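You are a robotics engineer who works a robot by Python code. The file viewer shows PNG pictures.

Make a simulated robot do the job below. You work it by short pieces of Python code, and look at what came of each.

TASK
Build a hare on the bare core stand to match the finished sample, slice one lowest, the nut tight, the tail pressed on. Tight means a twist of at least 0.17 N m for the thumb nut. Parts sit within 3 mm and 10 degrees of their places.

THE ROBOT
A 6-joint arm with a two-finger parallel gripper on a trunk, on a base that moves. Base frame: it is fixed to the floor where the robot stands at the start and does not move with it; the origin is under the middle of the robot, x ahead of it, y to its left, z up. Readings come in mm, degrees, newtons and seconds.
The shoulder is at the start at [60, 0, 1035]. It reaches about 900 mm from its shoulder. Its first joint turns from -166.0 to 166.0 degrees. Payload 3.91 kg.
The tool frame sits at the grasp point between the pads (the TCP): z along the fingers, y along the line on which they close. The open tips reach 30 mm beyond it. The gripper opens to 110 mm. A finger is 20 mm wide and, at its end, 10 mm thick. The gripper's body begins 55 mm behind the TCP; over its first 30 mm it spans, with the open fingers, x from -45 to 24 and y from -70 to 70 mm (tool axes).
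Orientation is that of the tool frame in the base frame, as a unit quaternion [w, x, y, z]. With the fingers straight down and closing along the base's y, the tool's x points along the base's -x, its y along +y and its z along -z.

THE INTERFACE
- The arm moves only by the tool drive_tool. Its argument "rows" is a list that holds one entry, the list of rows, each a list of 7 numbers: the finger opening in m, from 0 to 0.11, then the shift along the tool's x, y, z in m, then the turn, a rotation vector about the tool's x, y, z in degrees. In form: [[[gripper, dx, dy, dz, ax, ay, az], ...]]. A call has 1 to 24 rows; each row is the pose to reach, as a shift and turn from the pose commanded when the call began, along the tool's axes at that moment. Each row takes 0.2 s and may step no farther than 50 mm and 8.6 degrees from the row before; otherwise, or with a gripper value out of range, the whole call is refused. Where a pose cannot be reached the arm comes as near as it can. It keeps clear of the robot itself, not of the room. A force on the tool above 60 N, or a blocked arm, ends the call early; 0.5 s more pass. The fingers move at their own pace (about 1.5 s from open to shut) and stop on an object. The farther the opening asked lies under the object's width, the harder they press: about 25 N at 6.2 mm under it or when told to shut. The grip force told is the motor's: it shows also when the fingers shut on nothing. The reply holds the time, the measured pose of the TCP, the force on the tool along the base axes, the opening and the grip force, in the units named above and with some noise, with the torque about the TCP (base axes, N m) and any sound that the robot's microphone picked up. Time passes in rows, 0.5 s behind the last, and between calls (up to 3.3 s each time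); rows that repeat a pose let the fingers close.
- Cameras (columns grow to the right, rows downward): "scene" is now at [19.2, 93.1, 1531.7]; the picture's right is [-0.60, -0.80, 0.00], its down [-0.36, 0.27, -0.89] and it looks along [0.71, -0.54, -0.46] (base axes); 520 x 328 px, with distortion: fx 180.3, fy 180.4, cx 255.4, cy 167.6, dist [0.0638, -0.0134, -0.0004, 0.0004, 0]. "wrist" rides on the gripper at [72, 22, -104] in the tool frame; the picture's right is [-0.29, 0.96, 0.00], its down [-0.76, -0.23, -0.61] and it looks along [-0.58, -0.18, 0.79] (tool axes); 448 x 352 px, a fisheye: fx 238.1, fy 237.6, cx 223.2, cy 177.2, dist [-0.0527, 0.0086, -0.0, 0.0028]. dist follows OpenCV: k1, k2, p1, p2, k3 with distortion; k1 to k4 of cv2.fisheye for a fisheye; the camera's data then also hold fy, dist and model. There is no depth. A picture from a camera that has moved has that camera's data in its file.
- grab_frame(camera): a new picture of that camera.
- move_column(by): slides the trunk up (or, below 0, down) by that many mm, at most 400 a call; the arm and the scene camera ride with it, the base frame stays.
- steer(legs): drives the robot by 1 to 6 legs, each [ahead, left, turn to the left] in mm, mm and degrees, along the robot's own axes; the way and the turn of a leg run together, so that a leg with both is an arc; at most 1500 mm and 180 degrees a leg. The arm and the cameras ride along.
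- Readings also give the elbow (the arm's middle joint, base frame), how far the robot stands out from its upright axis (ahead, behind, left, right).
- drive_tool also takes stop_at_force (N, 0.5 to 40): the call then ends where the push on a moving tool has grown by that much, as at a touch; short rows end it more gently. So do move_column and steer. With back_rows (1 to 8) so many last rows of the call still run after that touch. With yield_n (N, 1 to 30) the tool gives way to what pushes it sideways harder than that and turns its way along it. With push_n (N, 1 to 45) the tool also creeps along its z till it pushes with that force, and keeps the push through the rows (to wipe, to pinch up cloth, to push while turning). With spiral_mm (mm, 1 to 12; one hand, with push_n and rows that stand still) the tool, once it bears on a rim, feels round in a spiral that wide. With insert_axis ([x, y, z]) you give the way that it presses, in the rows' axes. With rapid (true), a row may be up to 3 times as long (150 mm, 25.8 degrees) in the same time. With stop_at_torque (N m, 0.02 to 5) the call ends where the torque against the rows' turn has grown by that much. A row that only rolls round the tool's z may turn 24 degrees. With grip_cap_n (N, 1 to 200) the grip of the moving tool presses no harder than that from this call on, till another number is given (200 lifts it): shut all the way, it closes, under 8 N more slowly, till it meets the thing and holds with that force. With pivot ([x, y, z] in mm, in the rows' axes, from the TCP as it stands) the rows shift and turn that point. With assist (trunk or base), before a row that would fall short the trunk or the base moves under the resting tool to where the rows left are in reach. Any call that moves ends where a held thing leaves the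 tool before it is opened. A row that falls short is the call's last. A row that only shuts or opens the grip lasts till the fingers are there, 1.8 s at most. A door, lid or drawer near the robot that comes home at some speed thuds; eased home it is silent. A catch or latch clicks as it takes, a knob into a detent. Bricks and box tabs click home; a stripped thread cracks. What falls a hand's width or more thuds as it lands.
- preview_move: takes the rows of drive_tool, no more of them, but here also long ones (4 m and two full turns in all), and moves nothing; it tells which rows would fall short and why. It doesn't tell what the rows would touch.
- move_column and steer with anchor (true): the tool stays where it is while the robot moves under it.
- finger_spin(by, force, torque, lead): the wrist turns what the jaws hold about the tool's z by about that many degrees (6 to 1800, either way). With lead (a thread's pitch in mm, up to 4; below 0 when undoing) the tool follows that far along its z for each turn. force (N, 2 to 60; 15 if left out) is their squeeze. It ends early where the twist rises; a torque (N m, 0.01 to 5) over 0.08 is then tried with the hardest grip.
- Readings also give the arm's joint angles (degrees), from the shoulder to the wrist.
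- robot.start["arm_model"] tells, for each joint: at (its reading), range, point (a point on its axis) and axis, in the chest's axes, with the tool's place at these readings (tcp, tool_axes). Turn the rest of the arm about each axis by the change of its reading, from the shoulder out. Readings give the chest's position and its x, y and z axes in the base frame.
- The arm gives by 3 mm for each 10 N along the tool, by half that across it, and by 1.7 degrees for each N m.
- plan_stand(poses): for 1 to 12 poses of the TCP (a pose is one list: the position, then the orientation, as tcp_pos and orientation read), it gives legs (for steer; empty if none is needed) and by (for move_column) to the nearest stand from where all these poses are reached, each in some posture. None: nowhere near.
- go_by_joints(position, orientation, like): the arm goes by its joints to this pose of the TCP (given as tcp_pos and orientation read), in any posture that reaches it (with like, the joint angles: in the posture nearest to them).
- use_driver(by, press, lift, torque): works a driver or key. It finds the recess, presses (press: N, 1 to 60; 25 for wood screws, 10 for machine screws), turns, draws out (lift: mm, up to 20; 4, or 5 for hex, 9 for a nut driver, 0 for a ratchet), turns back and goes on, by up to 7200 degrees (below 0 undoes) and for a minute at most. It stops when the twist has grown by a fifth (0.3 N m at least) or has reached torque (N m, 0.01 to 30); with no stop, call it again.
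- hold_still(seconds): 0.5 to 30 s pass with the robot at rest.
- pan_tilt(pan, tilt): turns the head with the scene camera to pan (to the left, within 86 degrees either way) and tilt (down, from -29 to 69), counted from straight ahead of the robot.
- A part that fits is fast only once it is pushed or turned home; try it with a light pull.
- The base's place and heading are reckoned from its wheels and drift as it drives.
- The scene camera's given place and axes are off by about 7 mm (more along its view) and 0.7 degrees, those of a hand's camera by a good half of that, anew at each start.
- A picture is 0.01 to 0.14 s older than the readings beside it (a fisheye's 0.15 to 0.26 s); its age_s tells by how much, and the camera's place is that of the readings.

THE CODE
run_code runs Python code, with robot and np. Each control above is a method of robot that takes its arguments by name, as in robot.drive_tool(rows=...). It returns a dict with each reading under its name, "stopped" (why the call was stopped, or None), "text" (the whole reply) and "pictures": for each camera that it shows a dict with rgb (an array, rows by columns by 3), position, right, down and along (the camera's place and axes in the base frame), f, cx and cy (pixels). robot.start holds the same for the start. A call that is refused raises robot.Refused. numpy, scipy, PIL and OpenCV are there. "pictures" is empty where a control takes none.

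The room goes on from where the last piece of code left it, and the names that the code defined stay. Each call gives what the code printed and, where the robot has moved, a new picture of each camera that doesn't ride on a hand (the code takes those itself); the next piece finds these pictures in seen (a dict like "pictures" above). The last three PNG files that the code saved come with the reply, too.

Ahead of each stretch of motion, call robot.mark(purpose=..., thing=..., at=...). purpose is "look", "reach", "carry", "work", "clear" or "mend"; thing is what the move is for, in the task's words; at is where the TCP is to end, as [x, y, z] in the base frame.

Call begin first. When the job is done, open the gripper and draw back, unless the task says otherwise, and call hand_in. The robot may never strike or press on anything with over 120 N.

Request:
begin()

```text
The code runs in /workdir/runs/start0.
time_s: 0.0
tcp_pos: [293.1, -308.8, 1035.0]
orientation: [0.0, 0.0, 1.0, 0.0]
ft_force: [-0.7, 1.1, 0.0]
moment: [-0.02, 0.0, 0.03]
opening: 110.2
finger_force: 0.0
joint angles: [52.9, 17.9, 0.0, 93.3, 0.0, 68.7, -53.0]
elbow: [110.0, -67.1, 1392.6]
trunk travel left (down, up): [-475.0, 115.0]
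robot x, y, heading: [3.9, -0.5, -0.1]
stands out: [347.0, 296.0, 296.0, 378.0]
chest position: [0.6, -1.6, 1035.3]
chest axes: [[1.0, 0.0, -0.0002], [0.0, 1.0, 0.0002], [0.0002, -0.0002, 1.0]]
head pan, tilt: [-37.0, 27.1]
at 0 s; pictures: scene
```

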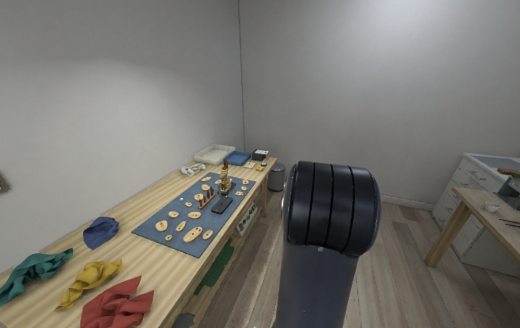

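```python
import numpy as np, cv2, json
from PIL import Image
s=robot.start
for k,v in s.items():
    if k!='pictures': print(k, ':', v)
for c,p in s['pictures'].items():
    print(c,{k:(v if k!='rgb' else v.shape) for k,v in p.items()})
im=s['pictures']['scene']['rgb']
Image.fromarray(im[130:270,120:290]).resize((1190,980),Image.BICUBIC).save('a.png')
r=robot.grab_frame(camera='wrist')
print(r['text'])
p=r['pictures']['wrist']
print({k:(v if k!='rgb' else v.shape) for k,v in p.items()})
Image.fromarray(p['rgb']).resize((896,704),Image.BICUBIC).save('b.png')
```

```text
stopped : None
text : time_s: 0.0
tcp_pos: [293.1, -308.8, 1035.0]
orientation: [0.0, 0.0, 1.0, 0.0]
ft_force: [-0.7, 1.1, 0.0]
moment: [-0.02, 0.0, 0.03]
opening: 110.2
finger_force: 0.0
joint angles: [52.9, 17.9, 0.0, 93.3, 0.0, 68.7, -53.0]
elbow: [110.0, -67.1, 1392.6]
trunk travel left (down, up): [-475.0, 115.0]
robot x, y, heading: [3.9, -0.5, -0.1]
stands out: [347.0, 296.0, 296.0, 378.0]
chest position: [0.6, -1.6, 1035.3]
chest axes: [[1.0, 0.0, -0.0002], [0.0, 1.0, 0.0002], [0.0002, -0.0002, 1.0]]
head pan, tilt: [-37.0, 27.1]
time_s : 0.0
tcp_pos : [293.1, -308.8, 1035.0]
orientation : [0.0, 0.0, 1.0, 0.0]
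ft_force : [-0.7, 1.1, 0.0]
moment : [-0.02, 0.0, 0.03]
opening : 110.2
finger_force : 0.0
joint angles : [52.9, 17.9, 0.0, 93.3, 0.0, 68.7, -53.0]
elbow : [110.0, -67.1, 1392.6]
trunk travel left (down, up) : [-475.0, 115.0]
robot x, y, heading : [3.9, -0.5, -0.1]
stands out : [347.0, 296.0, 296.0, 378.0]
chest position : [0.6, -1.6, 1035.3]
chest axes : [[1.0, 0.0, -0.0002], [0.0, 1.0, 0.0002], [0.0002, -0.0002, 1.0]]
head pan, tilt : [-37.0, 27.1]
arm_model : {'at': [52.95, 17.92, 0.0, 93.35, 0.0, 68.73, -52.96], 'range': [[-164.0, 164.0], [-84.0, 118.0], [0.0, 0.0], [2.0, 152.0], [-164.0, 164.0], [-115.0, 115.0], [-172.0, 172.0]], 'point': [[59.8, 0.2, -165.5], [59.8, 0.2, 0.2], [80.0, -26.6, 104.1], [110.1, -66.4, 355.8], [163.9, -137.7, 288.8], [292.2, -307.6, 206.0], [292.2, -307.6, 136.0]], 'axis': [[0.0002, -0.0002, -1.0], [0.7981, 0.6026, 0.0], [0.0, 0.0, 0.0], [0.7981, 0.6026, 0.0], [0.5616, -0.7437, -0.3626], [0.7981, 0.6026, 0.0001], [0.0002, -0.0001, -1.0]], 'slides': [False, False, False, False, False, False, False], 'tcp': [292.2, -307.6, 1.0], 'tool_axes': [[-1.0, -0.0002, -0.0002], [-0.0002, 1.0, -0.0001], [0.0002, -0.0001, -1.0]]}
scene {'position': array([  19.2,   93.1, 1531.7]), 'right': array([-0.6016, -0.7988,  0.    ]), 'down': array([-0.3645,  0.2746, -0.8898]), 'along': array([ 0.7107, -0.5353, -0.4564]), 'f': 180.3, 'cx': 255.4, 'cy': 167.6, 'fy': 180.4, 'dist': array([ 0.0638, -0.0134, -0.0004,  0.0004,  0.    ]), 'model': 'radial', 'age_s': 0.04, 'rgb': (328, 520, 3)}
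wrist {'position': array([ 219.1, -286.3, 1140.7]), 'right': array([2.887e-01, 9.574e-01, 2.000e-04]), 'down': array([ 0.7596, -0.2292,  0.6087]), 'along': array([ 0.5828, -0.1756, -0.7935]), 'f': 238.1, 'cx': 223.2, 'cy': 177.2, 'fy': 237.6, 'dist': array([-0.0527,  0.0086, -0.    ,  0.0028]), 'model': 'fisheye', 'age_s': 0.233, 'rgb': (352, 448, 3)}
taken
{'position': array([ 219.1, -286.3, 1140.7]), 'right': array([2.887e-01, 9.574e-01, 2.000e-04]), 'down': array([ 0.7596, -0.2292,  0.6087]), 'along': array([ 0.5828, -0.1756, -0.7935]), 'f': 238.1, 'cx': 223.2, 'cy': 177.2, 'fy': 237.6, 'dist': array([-0.0527,  0.0086, -0.    ,  0.0028]), 'model': 'fisheye', 'age_s': 0.233, 'rgb': (352, 448, 3)}
at 0 s; pictures: a.png, b.png
```

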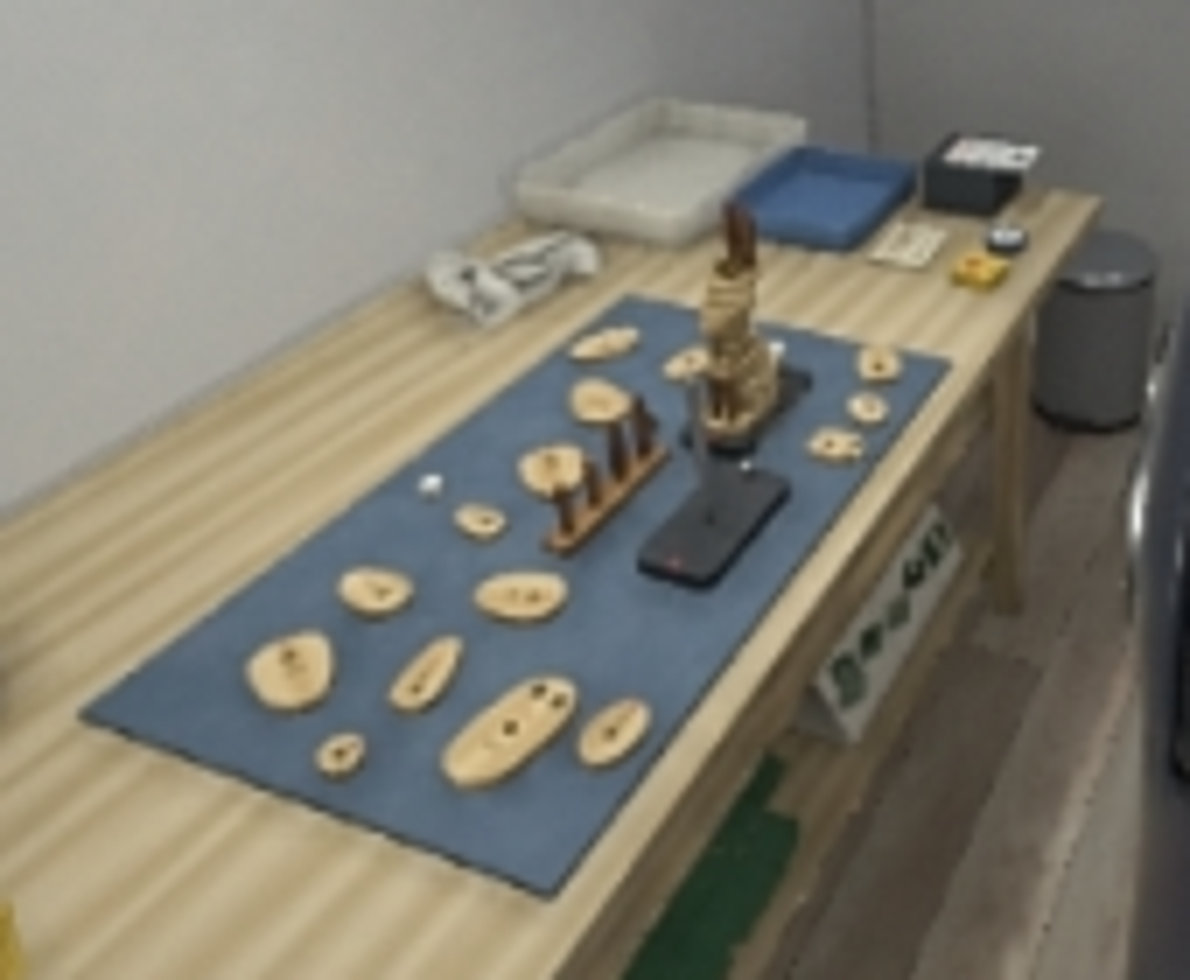

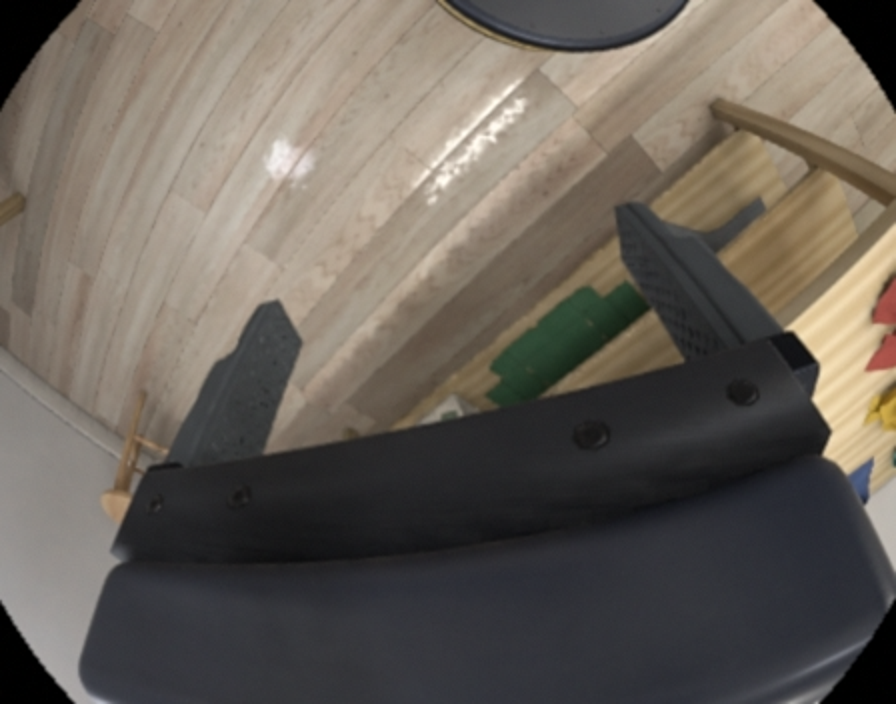

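```python
from scipy.spatial.transform import Rotation as Rot
np.set_printoptions(precision=2,suppress=True,linewidth=160)
def KD(p):
    return np.array([[p['f'],0,p['cx']],[0,p['fy'],p['cy']],[0,0,1.]]), np.array(p['dist'],float)
def camR(p):
    R=np.stack([p['right'],p['down'],p['along']],1)
    u,_,vt=np.linalg.svd(R); return u@vt
def rays(p,uv):
    uv=np.array(uv,float).reshape(-1,1,2); K,D=KD(p)
    if p['model']=='fisheye': n=cv2.fisheye.undistortPoints(uv,K,D[:4])
    else: n=cv2.undistortPointsIter(uv,K,D,None,None,(3,100,1e-9))
    n=n.reshape(-1,2); d=np.c_[n,np.ones(len(n))]@camR(p).T
    return d/np.linalg.norm(d,axis=1,keepdims=True)
def onz(p,uv,z):
    d=rays(p,uv); t=(z-p['position'][2])/d[:,2]
    return p['position']+d*t[:,None]
def proj(p,X):
    X=np.array(X,float).reshape(-1,3); c=(X-p['position'])@camR(p); K,D=KD(p)
    if p['model']=='fisheye':
        r=np.hypot(c[:,0],c[:,1]); th=np.arctan2(r,c[:,2])
        td=th*(1+D[0]*th**2+D[1]*th**4+D[2]*th**6+D[3]*th**8); s=td/np.maximum(r,1e-9)
        return np.c_[K[0,0]*c[:,0]*s+K[0,2],K[1,1]*c[:,1]*s+K[1,2]]
    x=c[:,0]/c[:,2]; y=c[:,1]/c[:,2]; r2=x*x+y*y
    k=1+D[0]*r2+D[1]*r2**2+D[4]*r2**3
    xd=x*k+2*D[2]*x*y+D[3]*(r2+2*x*x); yd=y*k+D[2]*(r2+2*y*y)+2*D[3]*x*y
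    return np.c_[K[0,0]*xd+K[0,2],K[1,1]*yd+K[1,2]]
P0=s['pictures']['scene']
def z7(u,v): return [(u+.5)/7-.5+120,(v+.5)/7-.5+130]
leg=onz(P0,[z7(1005,612)],0); print(leg)
for z in (700,750,800,850,900):
    print(z, onz(P0,[z7(1100,197),z7(80,715),z7(550,897),z7(950,362),z7(628,295),z7(712,515),z7(740,430)],z)[:,:2].tolist())
Image.fromarray(im).resize((1560,984),Image.BICUBIC).save('a.png')
```

```text
[[1302.64 -990.72    0.  ]]
700 [[1364.9162441783917, -1221.9761569758218], [1095.4875057050228, 195.63860161070147], [689.7268193726699, -48.31758001286471], [1104.2983667498474, -722.8910080459948], [1512.479103625529, -474.9607447774515], [1011.2160896008824, -343.11344444128633], [1130.7369424778908, -440.5273025923309]]
750 [[1284.0147025060103, -1142.9166308861365], [1030.7834353848941, 189.47420329335736], [649.4162013990814, -39.81586184448278], [1039.0646065749136, -673.8353985686596], [1422.7064029146038, -440.8101649543511], [951.5782340279064, -316.88923833083265], [1063.9137524768153, -408.4467866254961]]
800 [[1203.1131608336289, -1063.8571047964515], [966.0793650647652, 183.30980497601328], [609.105583425493, -31.314143676100883], [973.8308463999799, -624.7797890913242], [1332.9337022036786, -406.6595851312509], [891.9403784549304, -290.665032220379], [997.0905624757397, -376.3662706586613]]
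850 [[1122.2116191612474, -984.7975787067663], [901.3752947446363, 177.1454066586692], [568.7949654519045, -22.81242550771897], [908.5970862250464, -575.7241796139891], [1243.1610014927535, -372.50900530815045], [832.3025228819545, -264.4408261099253], [930.2673724746642, -344.28575469182636]]
900 [[1041.310077488866, -905.7380526170812], [836.6712244245077, 170.98100834132512], [528.4843474783161, -14.310707339337057], [843.3633260501126, -526.6685701366538], [1153.3883007818283, -338.35842548505013], [772.6646673089784, -238.21661999947165], [863.4441824735886, -312.20523872499155]]
at 0 s; pictures: a.png
```

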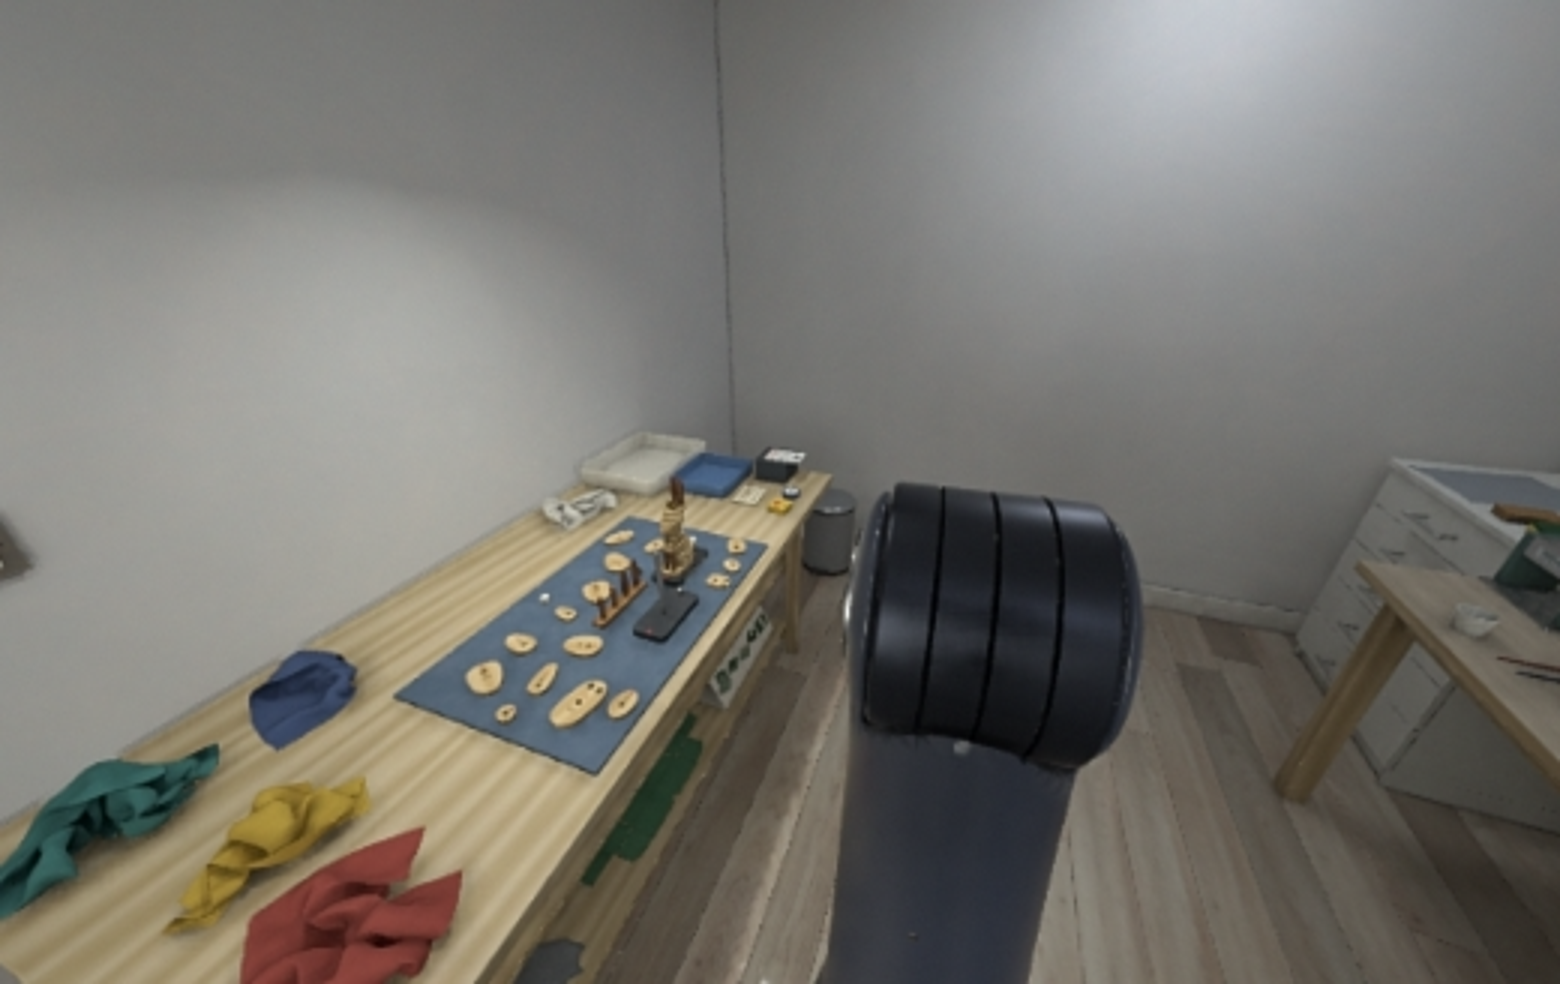

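```python
def grab(cam,n=4):
    ps=[robot.grab_frame(camera=cam)['pictures'][cam] for _ in range(n)]
    p=dict(ps[-1]); p['rgb']=np.mean([q['rgb'].astype(np.float32) for q in ps],0)
    p['position']=np.mean([q['position'] for q in ps],0)
    for k in('right','down','along'): p[k]=np.mean([q[k] for q in ps],0)
    return p
def show(p,name,box=None,k=3,gam=1.0,grid=True):
    im=np.clip(p['rgb'] if isinstance(p,dict) else p,0,255).astype(np.float32)
    if box is None: box=(0,0,im.shape[1],im.shape[0])
    x0,y0,x1,y1=box
    c=cv2.resize(im[y0:y1,x0:x1],None,fx=k,fy=k,interpolation=cv2.INTER_CUBIC)
    c=(255*np.clip(c/255,0,1)**gam).astype(np.uint8).copy()
    if grid:
        st=10 if k>=6 else (20 if k>=4 else 50)
        for x in range((x0+st-1)//st*st,x1,st):
            X=int((x-x0+.5)*k); cv2.line(c,(X,0),(X,8),(255,255,0),1); cv2.putText(c,str(x),(X-12,20),0,.38,(255,255,0),1)
        for y in range((y0+st-1)//st*st,y1,st):
            Y=int((y-y0+.5)*k); cv2.line(c,(0,Y),(8,Y),(255,255,0),1); cv2.putText(c,str(y),(10,Y+4),0,.38,(255,255,0),1)
    Image.fromarray(c).save(name)
W0=grab('wrist'); S0=grab('scene',8)
show(W0,'a.png',(330,30,448,270),5)
show(S0,'b.png',(120,130,300,328),6)
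```

```text
at 0 s; pictures: a.png, b.png
```

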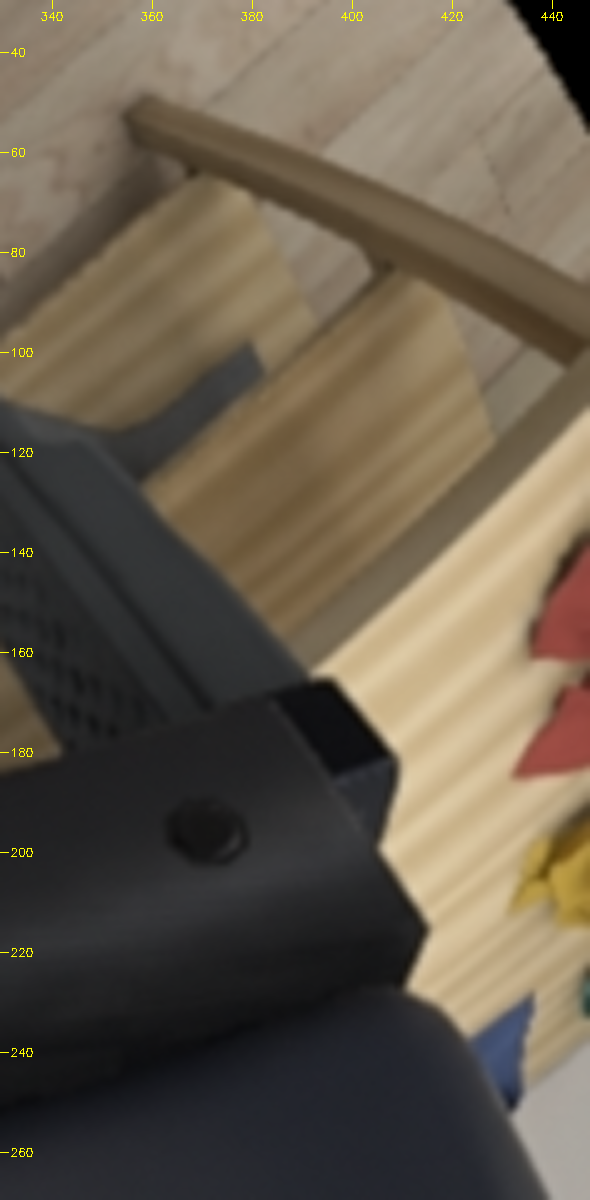

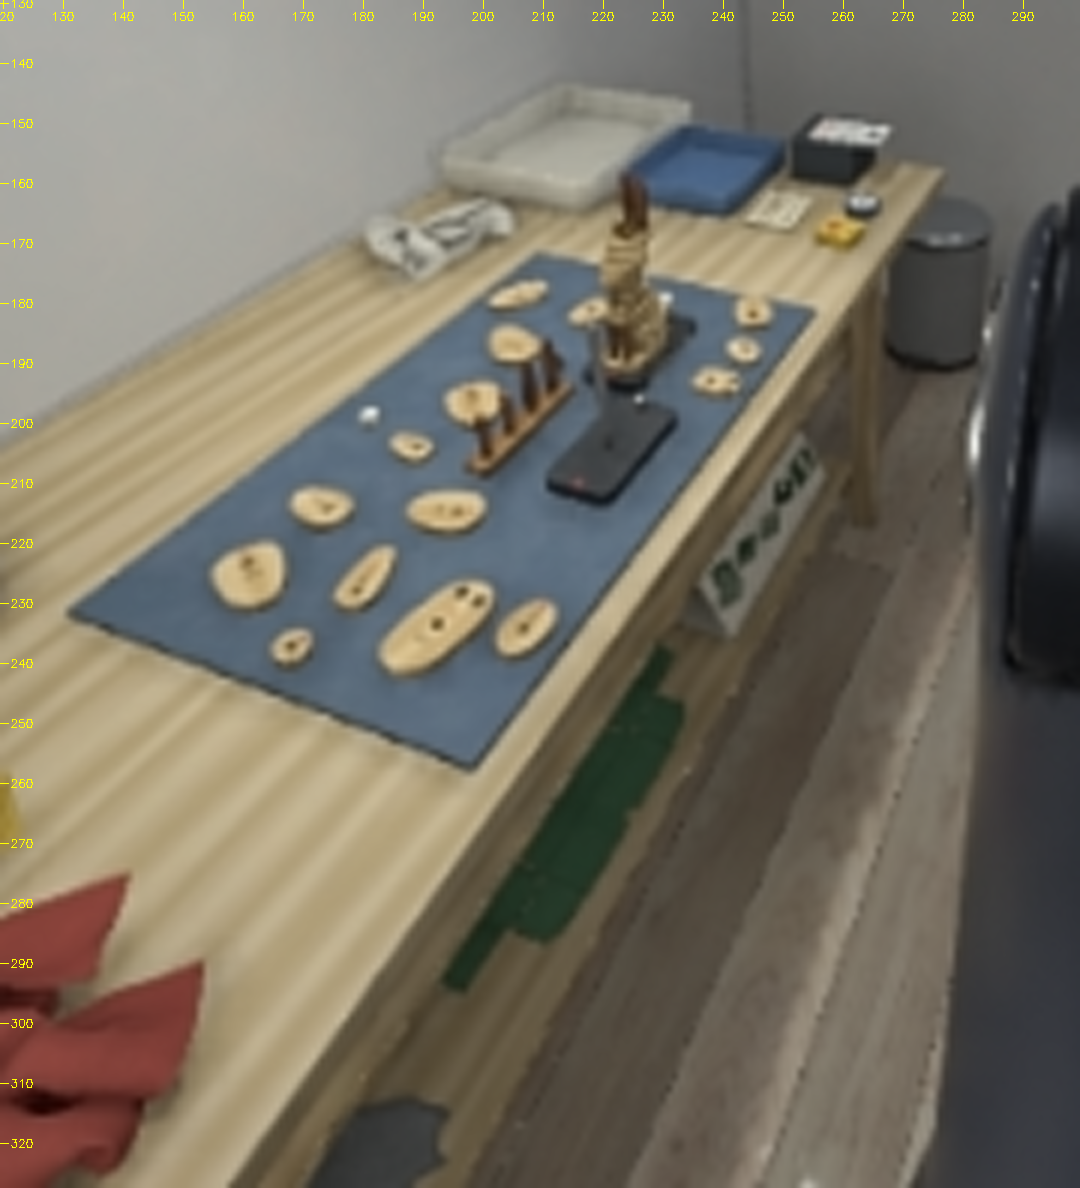

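```python
def tri(obs):
    A=np.zeros((3,3)); b=np.zeros(3); L=[]
    for p,uv in obs:
        d=rays(p,[uv])[0]; M=np.eye(3)-np.outer(d,d); A+=M; b+=M@p['position']; L.append((M,p['position']))
    X=np.linalg.solve(A,b); return X,[round(float(np.linalg.norm(M@(X-o))),1) for M,o in L]
print(tri([(S0,(153.3,289.8)),(W0,(432,185))]))
for z in (700,720,740,760,780):
    a=onz(S0,[(158,327),(205,258),(277,157.5)],z); b=onz(W0,[(393,164.5),(447,111)],z)
    t=a[2]-a[0]; t/=np.linalg.norm(t); n=np.array([-t[1],t[0],0])
    print(z,np.degrees(np.arctan2(n[1],n[0])),a@n,b@n)
print(onz(W0,[(356,52)],0)@n, onz(S0,[(265,217)],0)@n)
```

```text
(array([598.31, 141.33, 820.11]), [24.5, 24.5])
700 31.519455412672652 [523.3  529.33 523.3 ] [587.05 582.97]
720 31.519455412672645 [512.28 518.16 512.28] [562.09 558.19]
740 31.519455412672645 [501.26 507.   501.26] [537.13 533.42]
760 31.519455412672652 [490.24 495.83 490.24] [512.17 508.65]
780 31.519455412672645 [479.22 484.67 479.22] [487.21 483.88]
[588.14] [571.64]
at 0 s; pictures: none, as the robot has not moved
```

```python
pts=dict(a=(161,225),b=(168,237),c=(173,214),d=(180,226),e=(192,234),f=(207,234),g=(194,214.5),h=(188,204),i=(198.5,196.5),j=(205,187),k=(206,178.5),l=(218,181),m=(245,181.5),n=(243.5,188),o=(238.5,193),tail=(181,198.5),stand=(220.5,203),sample=(226,189),rack0=(199,208),rack1=(214,194))
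h=np.radians(31.5); nn=np.array([np.cos(h),np.sin(h),0]); ll=np.array([-np.sin(h),np.cos(h),0])
for k,v in pts.items():
    X=onz(S0,[v],795)[0]; print(k, round(X@nn), round(X@ll))
am=s['arm_model']; P=np.array(am['point'])
print(np.linalg.norm(P[3]-P[1]),np.linalg.norm(P[5]-P[3]))
```

```text
a 819 -440
b 721 -390
c 824 -530
d 718 -470
e 621 -447
f 549 -475
g 707 -570
h 805 -636
i 793 -726
j 822 -839
k 889 -945
l 779 -947
m 580 -1017
n 553 -930
o 559 -860
tail 887 -666
stand 618 -719
sample 666 -872
rack0 716 -629
rack1 712 -788
365.2629326936967 337.3097834335672
at 0 s; pictures: none, as the robot has not moved
```

```python
tgt=205*nn-720*ll; th=np.radians(31.6)
d=(tgt[:2]-np.array([3.9,-0.5])); c,s_=np.cos(-th/2),np.sin(-th/2)
al=np.array([[c,-s_],[s_,c]])@d/(np.sin(th/2)/(th/2)); print(tgt,al)
tcp_end=tgt+293*nn-309*ll+[0,0,1035]
robot.mark(purpose='reach',thing='the hare slices and the core stand on the table',at=tcp_end.tolist())
r=robot.steer(legs=[[float(al[0]),float(al[1]),31.6]]); print(r['text'])
robot.mark(purpose='look',thing='the hare slices and the finished sample',at=r['tcp_pos'])
r=robot.pan_tilt(pan=-8,tilt=54); print(r['text'])
S1=grab('scene',8); print({k:v for k,v in S1.items() if k!='rgb'})
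show(S1,'a.png',None,3)
```

```text
[ 550.99 -506.79    0.  ] [ 393.54 -644.26]
time_s: 4.1
tcp_pos: [952.7, -623.2, 1035.3]
orientation: [0.0, -0.257, 0.966, 0.0]
ft_force: [0.6, 0.0, 0.7]
moment: [0.02, -0.01, -0.01]
opening: 110.2
finger_force: 0.0
joint angles: [52.9, 17.9, 0.0, 93.4, 0.0, 68.7, -53.0]
elbow: [674.8, -504.8, 1390.8]
trunk travel left (down, up): [-475.0, 115.0]
robot x, y, heading: [541.0, -501.9, 29.7]
stands out: [347.0, 296.0, 296.0, 378.0]
chest position: [544.9, -500.9, 1035.0]
chest axes: [[0.8677, 0.4971, -0.0001], [-0.4971, 0.8677, 0.0], [0.0001, 0.0, 1.0]]
head pan, tilt: [-37.0, 27.1]
time_s: 5.4
tcp_pos: [952.6, -623.3, 1035.2]
orientation: [0.0, -0.257, 0.966, 0.0]
ft_force: [0.6, 0.6, 0.3]
moment: [0.01, -0.01, 0.01]
opening: 110.2
finger_force: 0.1
joint angles: [52.9, 17.9, 0.0, 93.4, 0.0, 68.7, -53.0]
elbow: [674.8, -504.8, 1390.8]
trunk travel left (down, up): [-475.0, 115.0]
robot x, y, heading: [540.9, -501.9, 29.7]
stands out: [347.0, 296.0, 296.0, 378.0]
chest position: [544.9, -500.9, 1035.0]
chest axes: [[0.8678, 0.4969, -0.0002], [-0.4969, 0.8678, 0.0002], [0.0002, -0.0001, 1.0]]
head pan, tilt: [-8.1, 54.0]
{'position': array([ 489.7, -369.7, 1489.5]), 'right': array([ 0.37, -0.93, -0.  ]), 'down': array([-0.75, -0.3 , -0.59]), 'along': array([ 0.55,  0.22, -0.81]), 'f': 180.3, 'cx': 255.4, 'cy': 167.6, 'fy': 180.4, 'dist': array([ 0.06, -0.01, -0.  ,  0.  ,  0.  ]), 'model': 'radial', 'age_s': 0.048}
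at 5 s; pictures: scene, a.png
```

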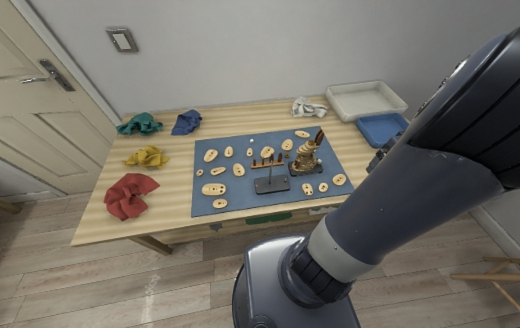

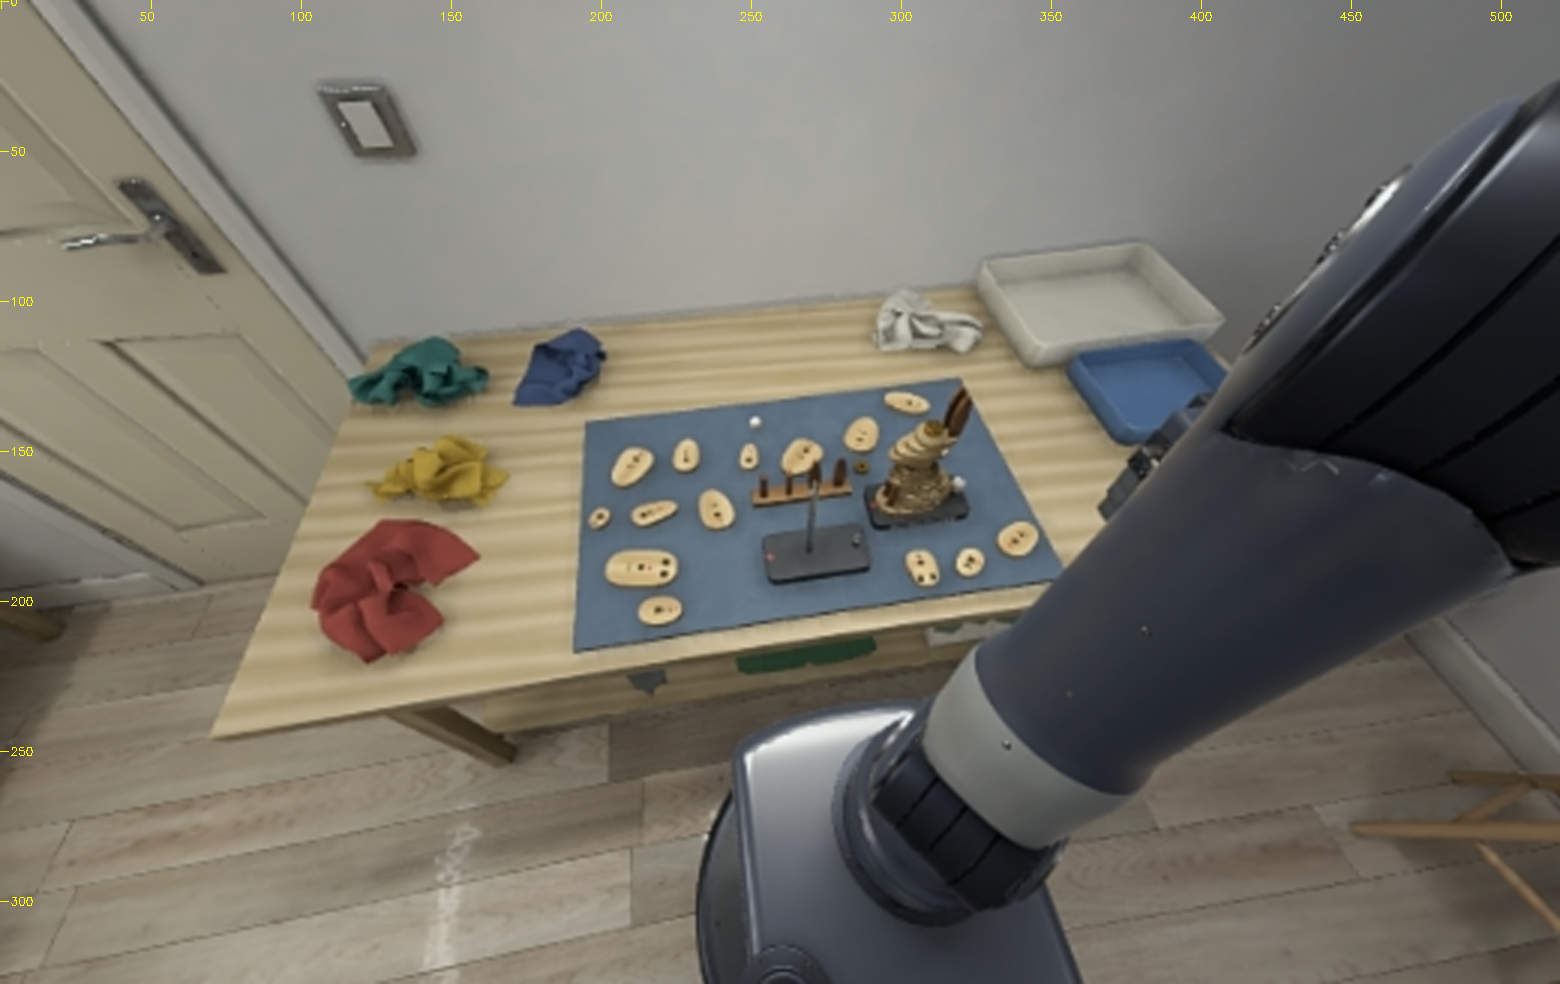

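```python
S1=grab('scene',16)
show(S1,'a.png',(185,115,360,220),8)
W1=grab('wrist',4); show(W1,'b.png',None,3)
```

```text
at 5 s; pictures: a.png, b.png
```

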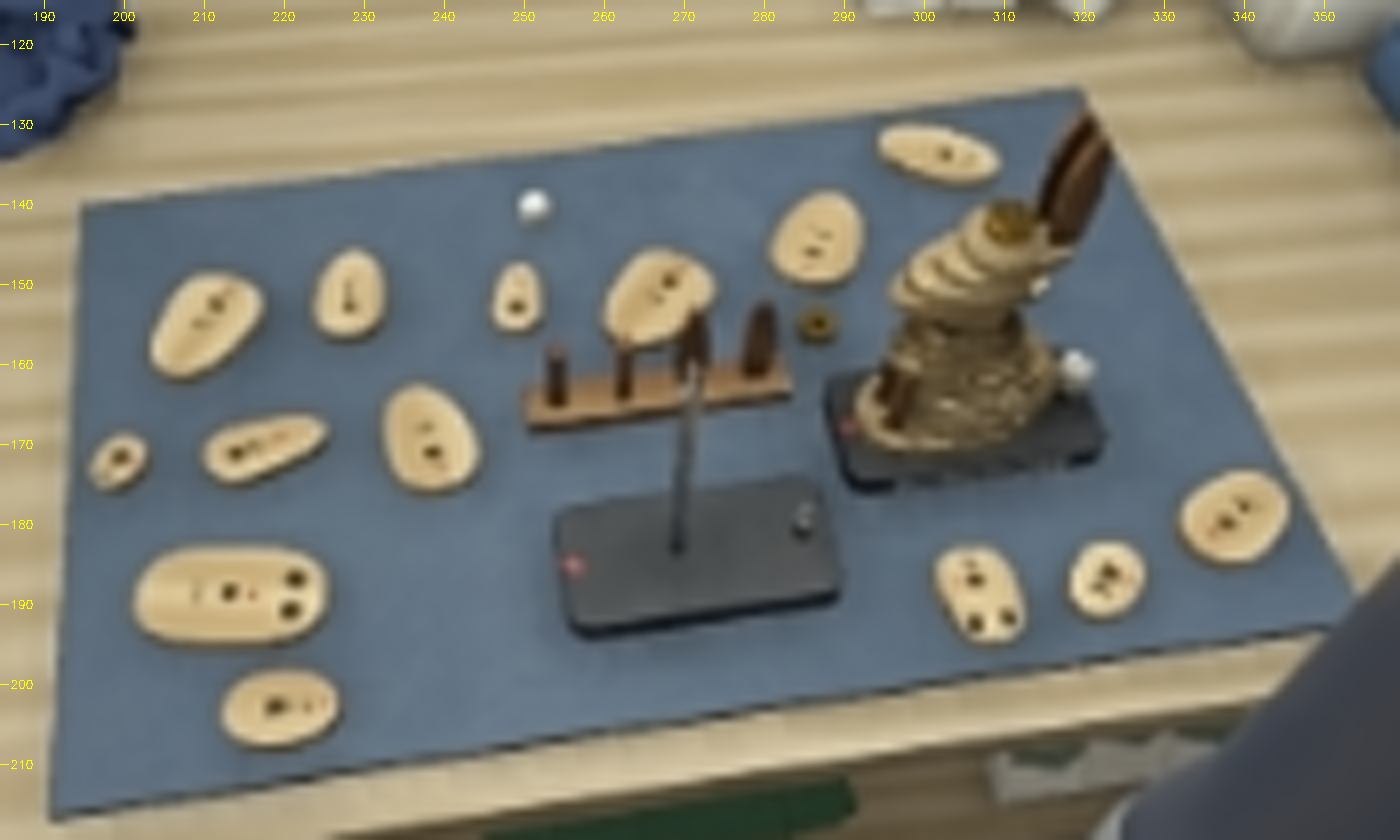

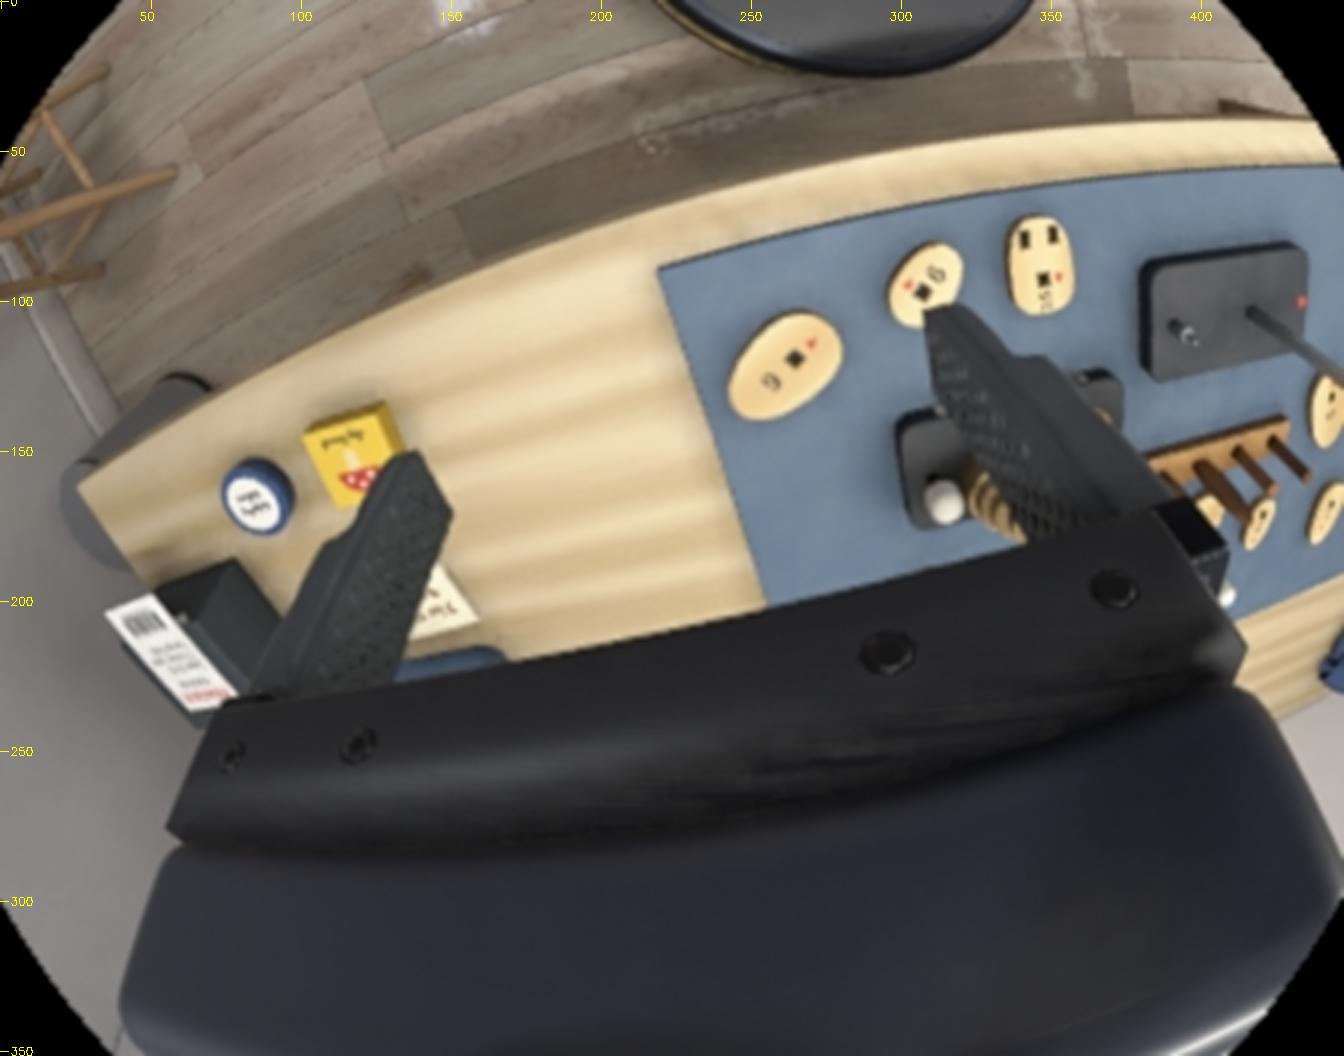

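```python
show(W1,'a.png',(230,55,448,215),6)
def T(X): X=np.array(X,float); return np.stack([X@nn,X@ll,X[...,2]],-1)
def B(x): x=np.array(x,float); return x[...,0:1]*nn+x[...,1:2]*ll+x[...,2:3]*np.array([0,0,1.])
def s8(u,v): return ((u+.5)/8-.5+185,(v+.5)/8-.5+115)
def w3(u,v): return ((u+.5)/3-.5,(v+.5)/3-.5)
for nm,a,b in [('hole6',(1226,523),(795,358)),('hole9',(1110,572),(923,292)),('hole15',(975,580),(1044,279)),('reddot',(573,564),(1302,302)),('rodfoot',(677,548),(1252,312)),('tailS',(1077,368),(943,502)),('pin',(804,513),(1191,337)),('tail',(533,205),(1226,594))]:
    X,e=tri([(S1,s8(*a)),(W1,w3(*b))]); print(nm,T(X),e)
```

```text
hole6 [ 568.82 -990.37  822.36] [7.1, 7.1]
hole9 [ 551.16 -919.21  821.35] [6.8, 6.8]
hole15 [ 559.42 -849.19  818.6 ] [6.9, 6.9]
reddot [ 601.55 -640.54  824.65] [6.6, 6.6]
rodfoot [ 600.   -696.32  827.58] [6.7, 6.7]
tailS [ 660.75 -933.59  850.2 ] [9.0, 9.0]
pin [ 599.6  -763.53  843.27] [7.5, 7.5]
tail [ 871.66 -659.88  815.25] [8.8, 8.8]
at 5 s; pictures: a.png
```

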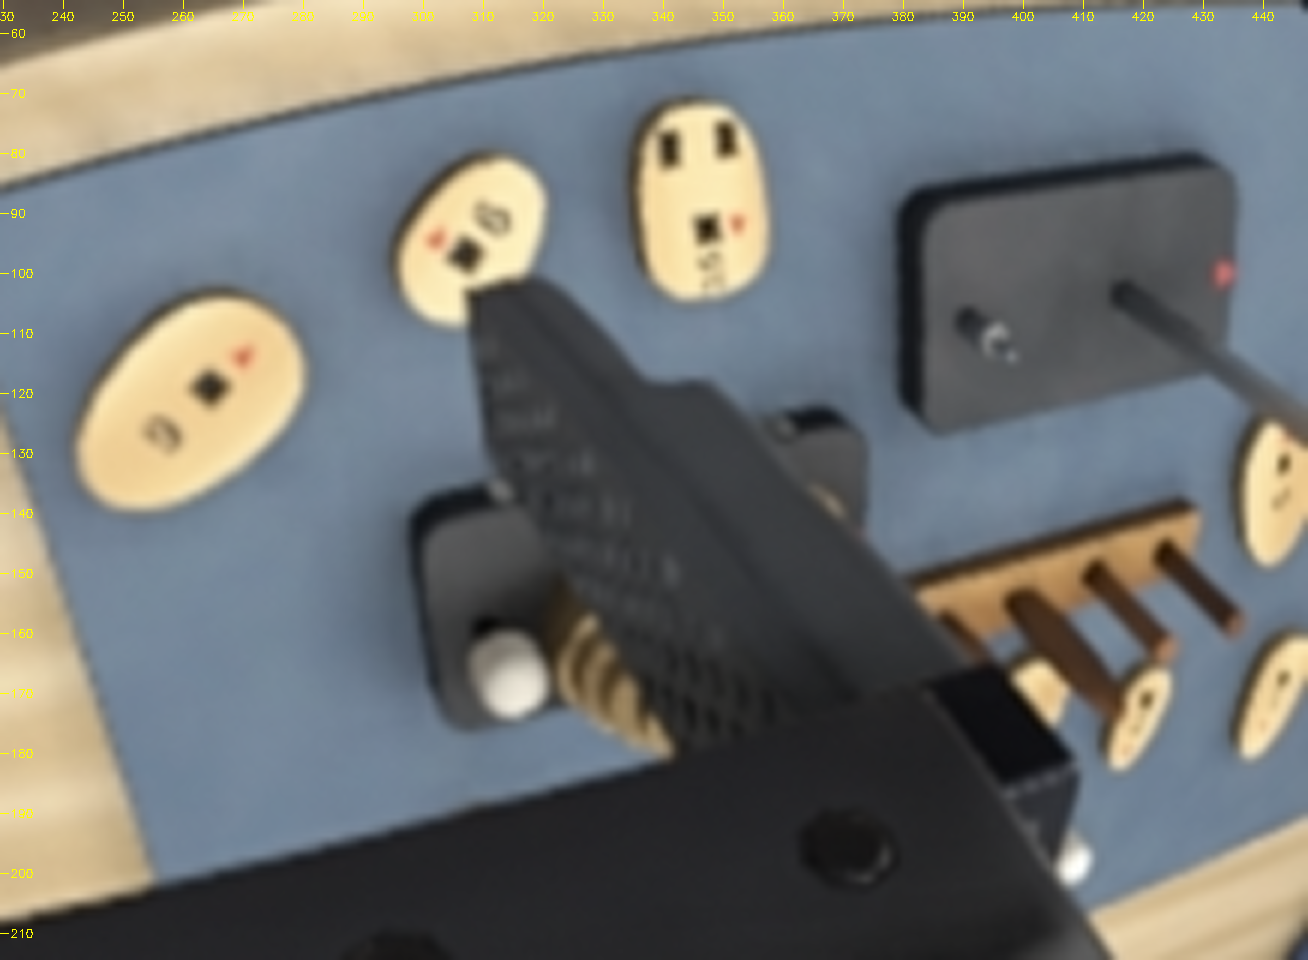

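```python
def rayT(p,uv,ns):
    d=T(rays(p,[uv])[0]); o=T(p['position'])
    return np.array([o+d*(n_-o[0])/d[0] for n_ in ns])
print('nut',rayT(S1,(310.7,142.3),[640,660,680]))
print('ear',rayT(S1,(320.5,128.5),[640,660,680,700]))
print('rodtop',rayT(S1,(271.2,160),[600,610]))
print('S0 ear',rayT(S0,(224,158.5),[640,660,680,700]))
sl=dict(a=(210,155),b=(199,172),c=(228,151),d=(218,170),e=(213,188.5),f=(219,203),g=(238,169),h=(249,151),i=(267,151),j=(287,144),k=(302,133),m=(339,179),n=(323,187),o=(307,188.5),nut=(286.7,155),rodfoot=(269.2,183))
for k,v in sl.items(): print(k,T(onz(S1,[v],820)[0]))

# ---- arm model
AM=s['arm_model']; JI=[0,1,3,4,5,6]
J0=np.array(AM['at'])[JI]; JP=np.array(AM['point'])[JI]; JA=np.array(AM['axis'])[JI]; JA/=np.linalg.norm(JA,axis=1,keepdims=True); JR=np.array(AM['range'])[JI]
def fk(q,full=False):
    R=np.eye(3); t=np.zeros(3); pts=[]
    for i in range(6):
        pts.append(R@JP[i]+t)
        Ri=Rot.from_rotvec(JA[i]*np.radians(q[i]-J0[i])).as_matrix()
        t=R@(JP[i]-Ri@JP[i])+t; R=R@Ri
    p=R@np.array(AM['tcp'])+t; Rt=R@np.array(AM['tool_axes']).T
    return (p,Rt,pts) if full else (p,Rt)
ST={}
def upd(r):
    ST['r']=r; ST['p']=np.array(r['tcp_pos']); q=r['orientation']; ST['R']=Rot.from_quat([q[1],q[2],q[3],q[0]]).as_matrix()
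    ST['q']=np.array(r['joint angles'])[JI]; ST['cp']=np.array(r['chest position']); ST['cR']=np.array(r['chest axes']).T; ST['g']=r['opening']
    return r
upd(r)
from scipy.optimize import least_squares
def ik(p,R,q0):
    pc=ST['cR'].T@(p-ST['cp']); Rc=ST['cR'].T@R
    def f(q):
        a,b=fk(q); return np.r_[a-pc,200*Rot.from_matrix(b@Rc.T).as_rotvec()]
    o=least_squares(f,q0,method='lm'); return o.x,np.linalg.norm(o.fun)
print(ik(ST['p'],ST['R'],ST['q']))
RT=np.stack([nn,ll,[0,0,1.]],1)   # table -> base
def ori(hdeg,tilt):
    """camera side h at angle hdeg in table axes (0=+n,90=+l,180=towards robot); tilt>0 lifts the camera side"""
    a=np.radians(hdeg); t=np.radians(tilt); h=np.array([np.cos(a),np.sin(a),0]); up=np.array([0,0,1.])
    x=h*np.cos(t)+up*np.sin(t); z=-up*np.cos(t)+h*np.sin(t)
    return RT@np.stack([x,np.cross(z,x),z],1)
print(ori(178.3,0),ST['R'],T(ST['p']),T(ST['cp']))
for hd in (30,60,90,135,180,225,270,300,330):
    R=ori(hd,30); q=ST['q'].copy(); 
    for u in np.linspace(0,1,12):
        q,e=ik(B([600,-696,900]),ori(180+(hd-180)*u,30*u),q)
    print(hd,q,round(e,2))
```

```text
nut [[ 640.   -843.99 1015.84]
 [ 660.   -857.12  993.05]
 [ 680.   -870.25  970.26]]
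ear [[ 640.   -861.32 1077.47]
 [ 660.   -875.28 1057.64]
 [ 680.   -889.25 1037.81]
 [ 700.   -903.21 1017.98]]
rodtop [[ 600.   -691.74  996.59]
 [ 610.   -694.95  983.47]]
S0 ear [[ 640.   -840.31 1054.99]
 [ 660.   -871.96 1038.41]
 [ 680.   -903.6  1021.82]
 [ 700.   -935.24 1005.24]]
a [ 814.55 -451.13  820.  ]
b [ 722.55 -400.38  820.  ]
c [ 825.59 -538.36  820.  ]
d [ 719.15 -484.36  820.  ]
e [ 626.67 -458.99  820.  ]
f [ 555.92 -480.46  820.  ]
g [ 709.28 -574.21  820.  ]
h [ 808.19 -639.91  820.  ]
i [ 793.1  -727.06  820.  ]
j [ 821.49 -836.14  820.  ]
k [ 884.33 -935.11  820.  ]
m [  581.69 -1000.19   820.  ]
n [ 555.29 -917.57  820.  ]
o [ 559.44 -849.27  820.  ]
nut [ 751.79 -815.25  820.  ]
rodfoot [ 612.45 -698.49  820.  ]
(array([ 52.96,  18.18,  93.16,  -0.01,  68.66, -52.96]), np.float64(1.6548006135306274e-13))
[[-0.87 -0.5   0.  ]
 [-0.5   0.87  0.  ]
 [ 0.    0.   -1.  ]] [[-0.87 -0.5   0.  ]
 [-0.5   0.87  0.  ]
 [-0.    0.   -1.  ]] [  486.55 -1029.18  1035.2 ] [ 202.88 -711.8  1035.  ]
30 [  6.06  22.12 127.97  73.75  18.6   73.23] 0.0
60 [ 12.32  26.4  120.21  53.05  36.98  61.57] 0.0
90 [ 12.47  31.58 110.5   37.63  52.56  48.63] 0.0
135 [ 5.96 38.18 97.77 18.85 69.76 26.71] 0.0
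180 [-3.96 40.98 92.29  1.16 76.72  1.68] 0.0
225 [-14.06  38.81  96.54 -16.54  71.32 -23.59] 0.0
270 [-21.26  32.57 108.6  -34.99  55.27 -45.96] 0.0
300 [-22.05  27.4  118.37 -49.71  40.26 -59.12] 0.0
330 [-17.13  22.8  126.75 -69.06  22.42 -71.18] 0.0
at 5 s; pictures: none, as the robot has not moved
```

```python
from scipy.spatial.transform import Slerp
from scipy.ndimage import gaussian_filter1d
def plan(wps,vmax=42.,wmax=7.8,blend=12.,nmin=2,ease=True):
    """wps: list of (pos_base, R, opening_mm); returns list of poses, corners rounded"""
    Ps=[ST['p']]+[np.array(w[0],float) for w in wps]; Rs=[ST['R']]+[w[1] for w in wps]; Gs=[ST.get('gc',110.)]+[w[2] for w in wps]
    cost=[max(np.linalg.norm(Ps[i+1]-Ps[i])/vmax,np.degrees(Rot.from_matrix(Rs[i].T@Rs[i+1]).magnitude())/wmax,1e-3) for i in range(len(wps))]
    S=np.r_[0,np.cumsum(cost)]; N=600; u=np.linspace(0,S[-1],N)
    P=np.stack([np.interp(u,S,np.array(Ps)[:,k]) for k in range(3)],1); G=np.interp(u,S,Gs)
    Q=Slerp(S,Rot.from_matrix(Rs))(np.clip(u,0,S[-1])).as_quat()
    for i in range(1,N):
        if Q[i]@Q[i-1]<0: Q[i]*=-1
    if len(wps)>1 and blend>0:
        sg=min(blend/vmax/(S[-1]/N),N/8); m=int(4*sg)+1
        def sm(A):
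            E=np.r_[2*A[0]-A[m:0:-1],A,2*A[-1]-A[-2:-m-2:-1]]; return gaussian_filter1d(E,sg,axis=0)[m:-m]
        P=sm(P); Q=sm(Q)
    n=max(nmin,int(np.ceil(S[-1]+(2 if ease else 0))))
    if n>24 and S[-1]<23: n=24
    v=np.ones(n)
    if ease and n>=4:
        v[0]=.45; v[-1]=.3; v[-2]=.7
        if S[-1]/v.sum()>1.06: v=np.ones(n); v[-1]=.5
    f=np.cumsum(v)/v.sum(); out=[]
    for x in f:
        i=x*(N-1); a=min(int(i),N-2); w=i-a
        out.append((P[a]*(1-w)+P[a+1]*w,Rot.from_quat(Q[a]*(1-w)+Q[a+1]*w).as_matrix(),G[a]*(1-w)+G[a+1]*w))
    out[-1]=(Ps[-1],Rs[-1],Gs[-1]); return out
def torows(poses):
    return [[float(np.clip(g,0,110))/1000]+(ST['R'].T@(p-ST['p'])/1000).tolist()+np.degrees(Rot.from_matrix(ST['R'].T@R).as_rotvec()).tolist() for p,R,g in poses]
def check(poses,verbose=True):
    q=ST['q'].copy(); Qs=[q]; ok=True
    for p,R,g in poses:
        q,e=ik(p,R,q); Qs.append(q)
        if e>1 or (q<JR[:,0]+1).any() or (q>JR[:,1]-1).any(): ok=False
    Qs=np.array(Qs)
    if verbose or not ok: print('rows',len(poses),'ok',ok,'q end',q,'max step',np.abs(np.diff(Qs,axis=0)).max(0))
    return ok
LOG=[]
def brief(r):
    ex=[l for l in r['text'].split('\n') if l.split(':')[0] not in('time_s','tcp_pos','orientation','ft_force','moment','opening','finger_force','joint angles','elbow','trunk travel left (down, up)','robot x, y, heading','stands out','chest position','chest axes','head pan, tilt')]
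    print('t',r['time_s'],'T',T(r['tcp_pos']),'F',T(r['ft_force']),'M',T(r['moment']),'open',r['opening'],'grip',r['finger_force'],'stop',r['stopped'],'chestz',r['chest position'][2],ex)
def run(poses,**kw):
    assert len(poses)<=24,len(poses)
    r=robot.drive_tool(rows=[torows(poses)],**kw); upd(r); ST['gc']=poses[-1][2]; LOG.append(r['text']); brief(r); return r
def go(wps,vmax=42.,wmax=7.8,blend=12.,nmin=2,ease=True,**kw):
    ps=plan(wps,vmax,wmax,blend,nmin,ease); assert check(ps,False); return run(ps,**kw)
VW={}
def wshot(name,n=4):
    p=grab('wrist',n); p['tcp']=ST['p'].copy(); p['Rt']=ST['R'].copy(); p['open']=ST['g']; VW[name]=p; return p
W1['tcp']=ST['p'].copy(); W1['Rt']=ST['R'].copy(); VW['W1']=W1
A=B([610,-820,1095])
robot.mark(purpose='look',thing='the finished sample and the slice numbers, on the way to slice one',at=A.tolist())
go([(B([520,-950,1085]),ori(179,0),110),(A,ori(180,0),110)],blend=25)
p=wshot('A'); show(p,'a.png',(0,0,448,260),3)
```

```text
t 8.4 T [ 609.25 -817.85 1095.4 ] F [ 0.36  0.01 -1.4 ] M [-0.04 -0.    0.  ] open 110.2 grip 0.0 stop None chestz 1035.0 ["joints allow a turn about the tool's z of: [190.0, -150.0]"]
at 8 s; pictures: scene, a.png
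```

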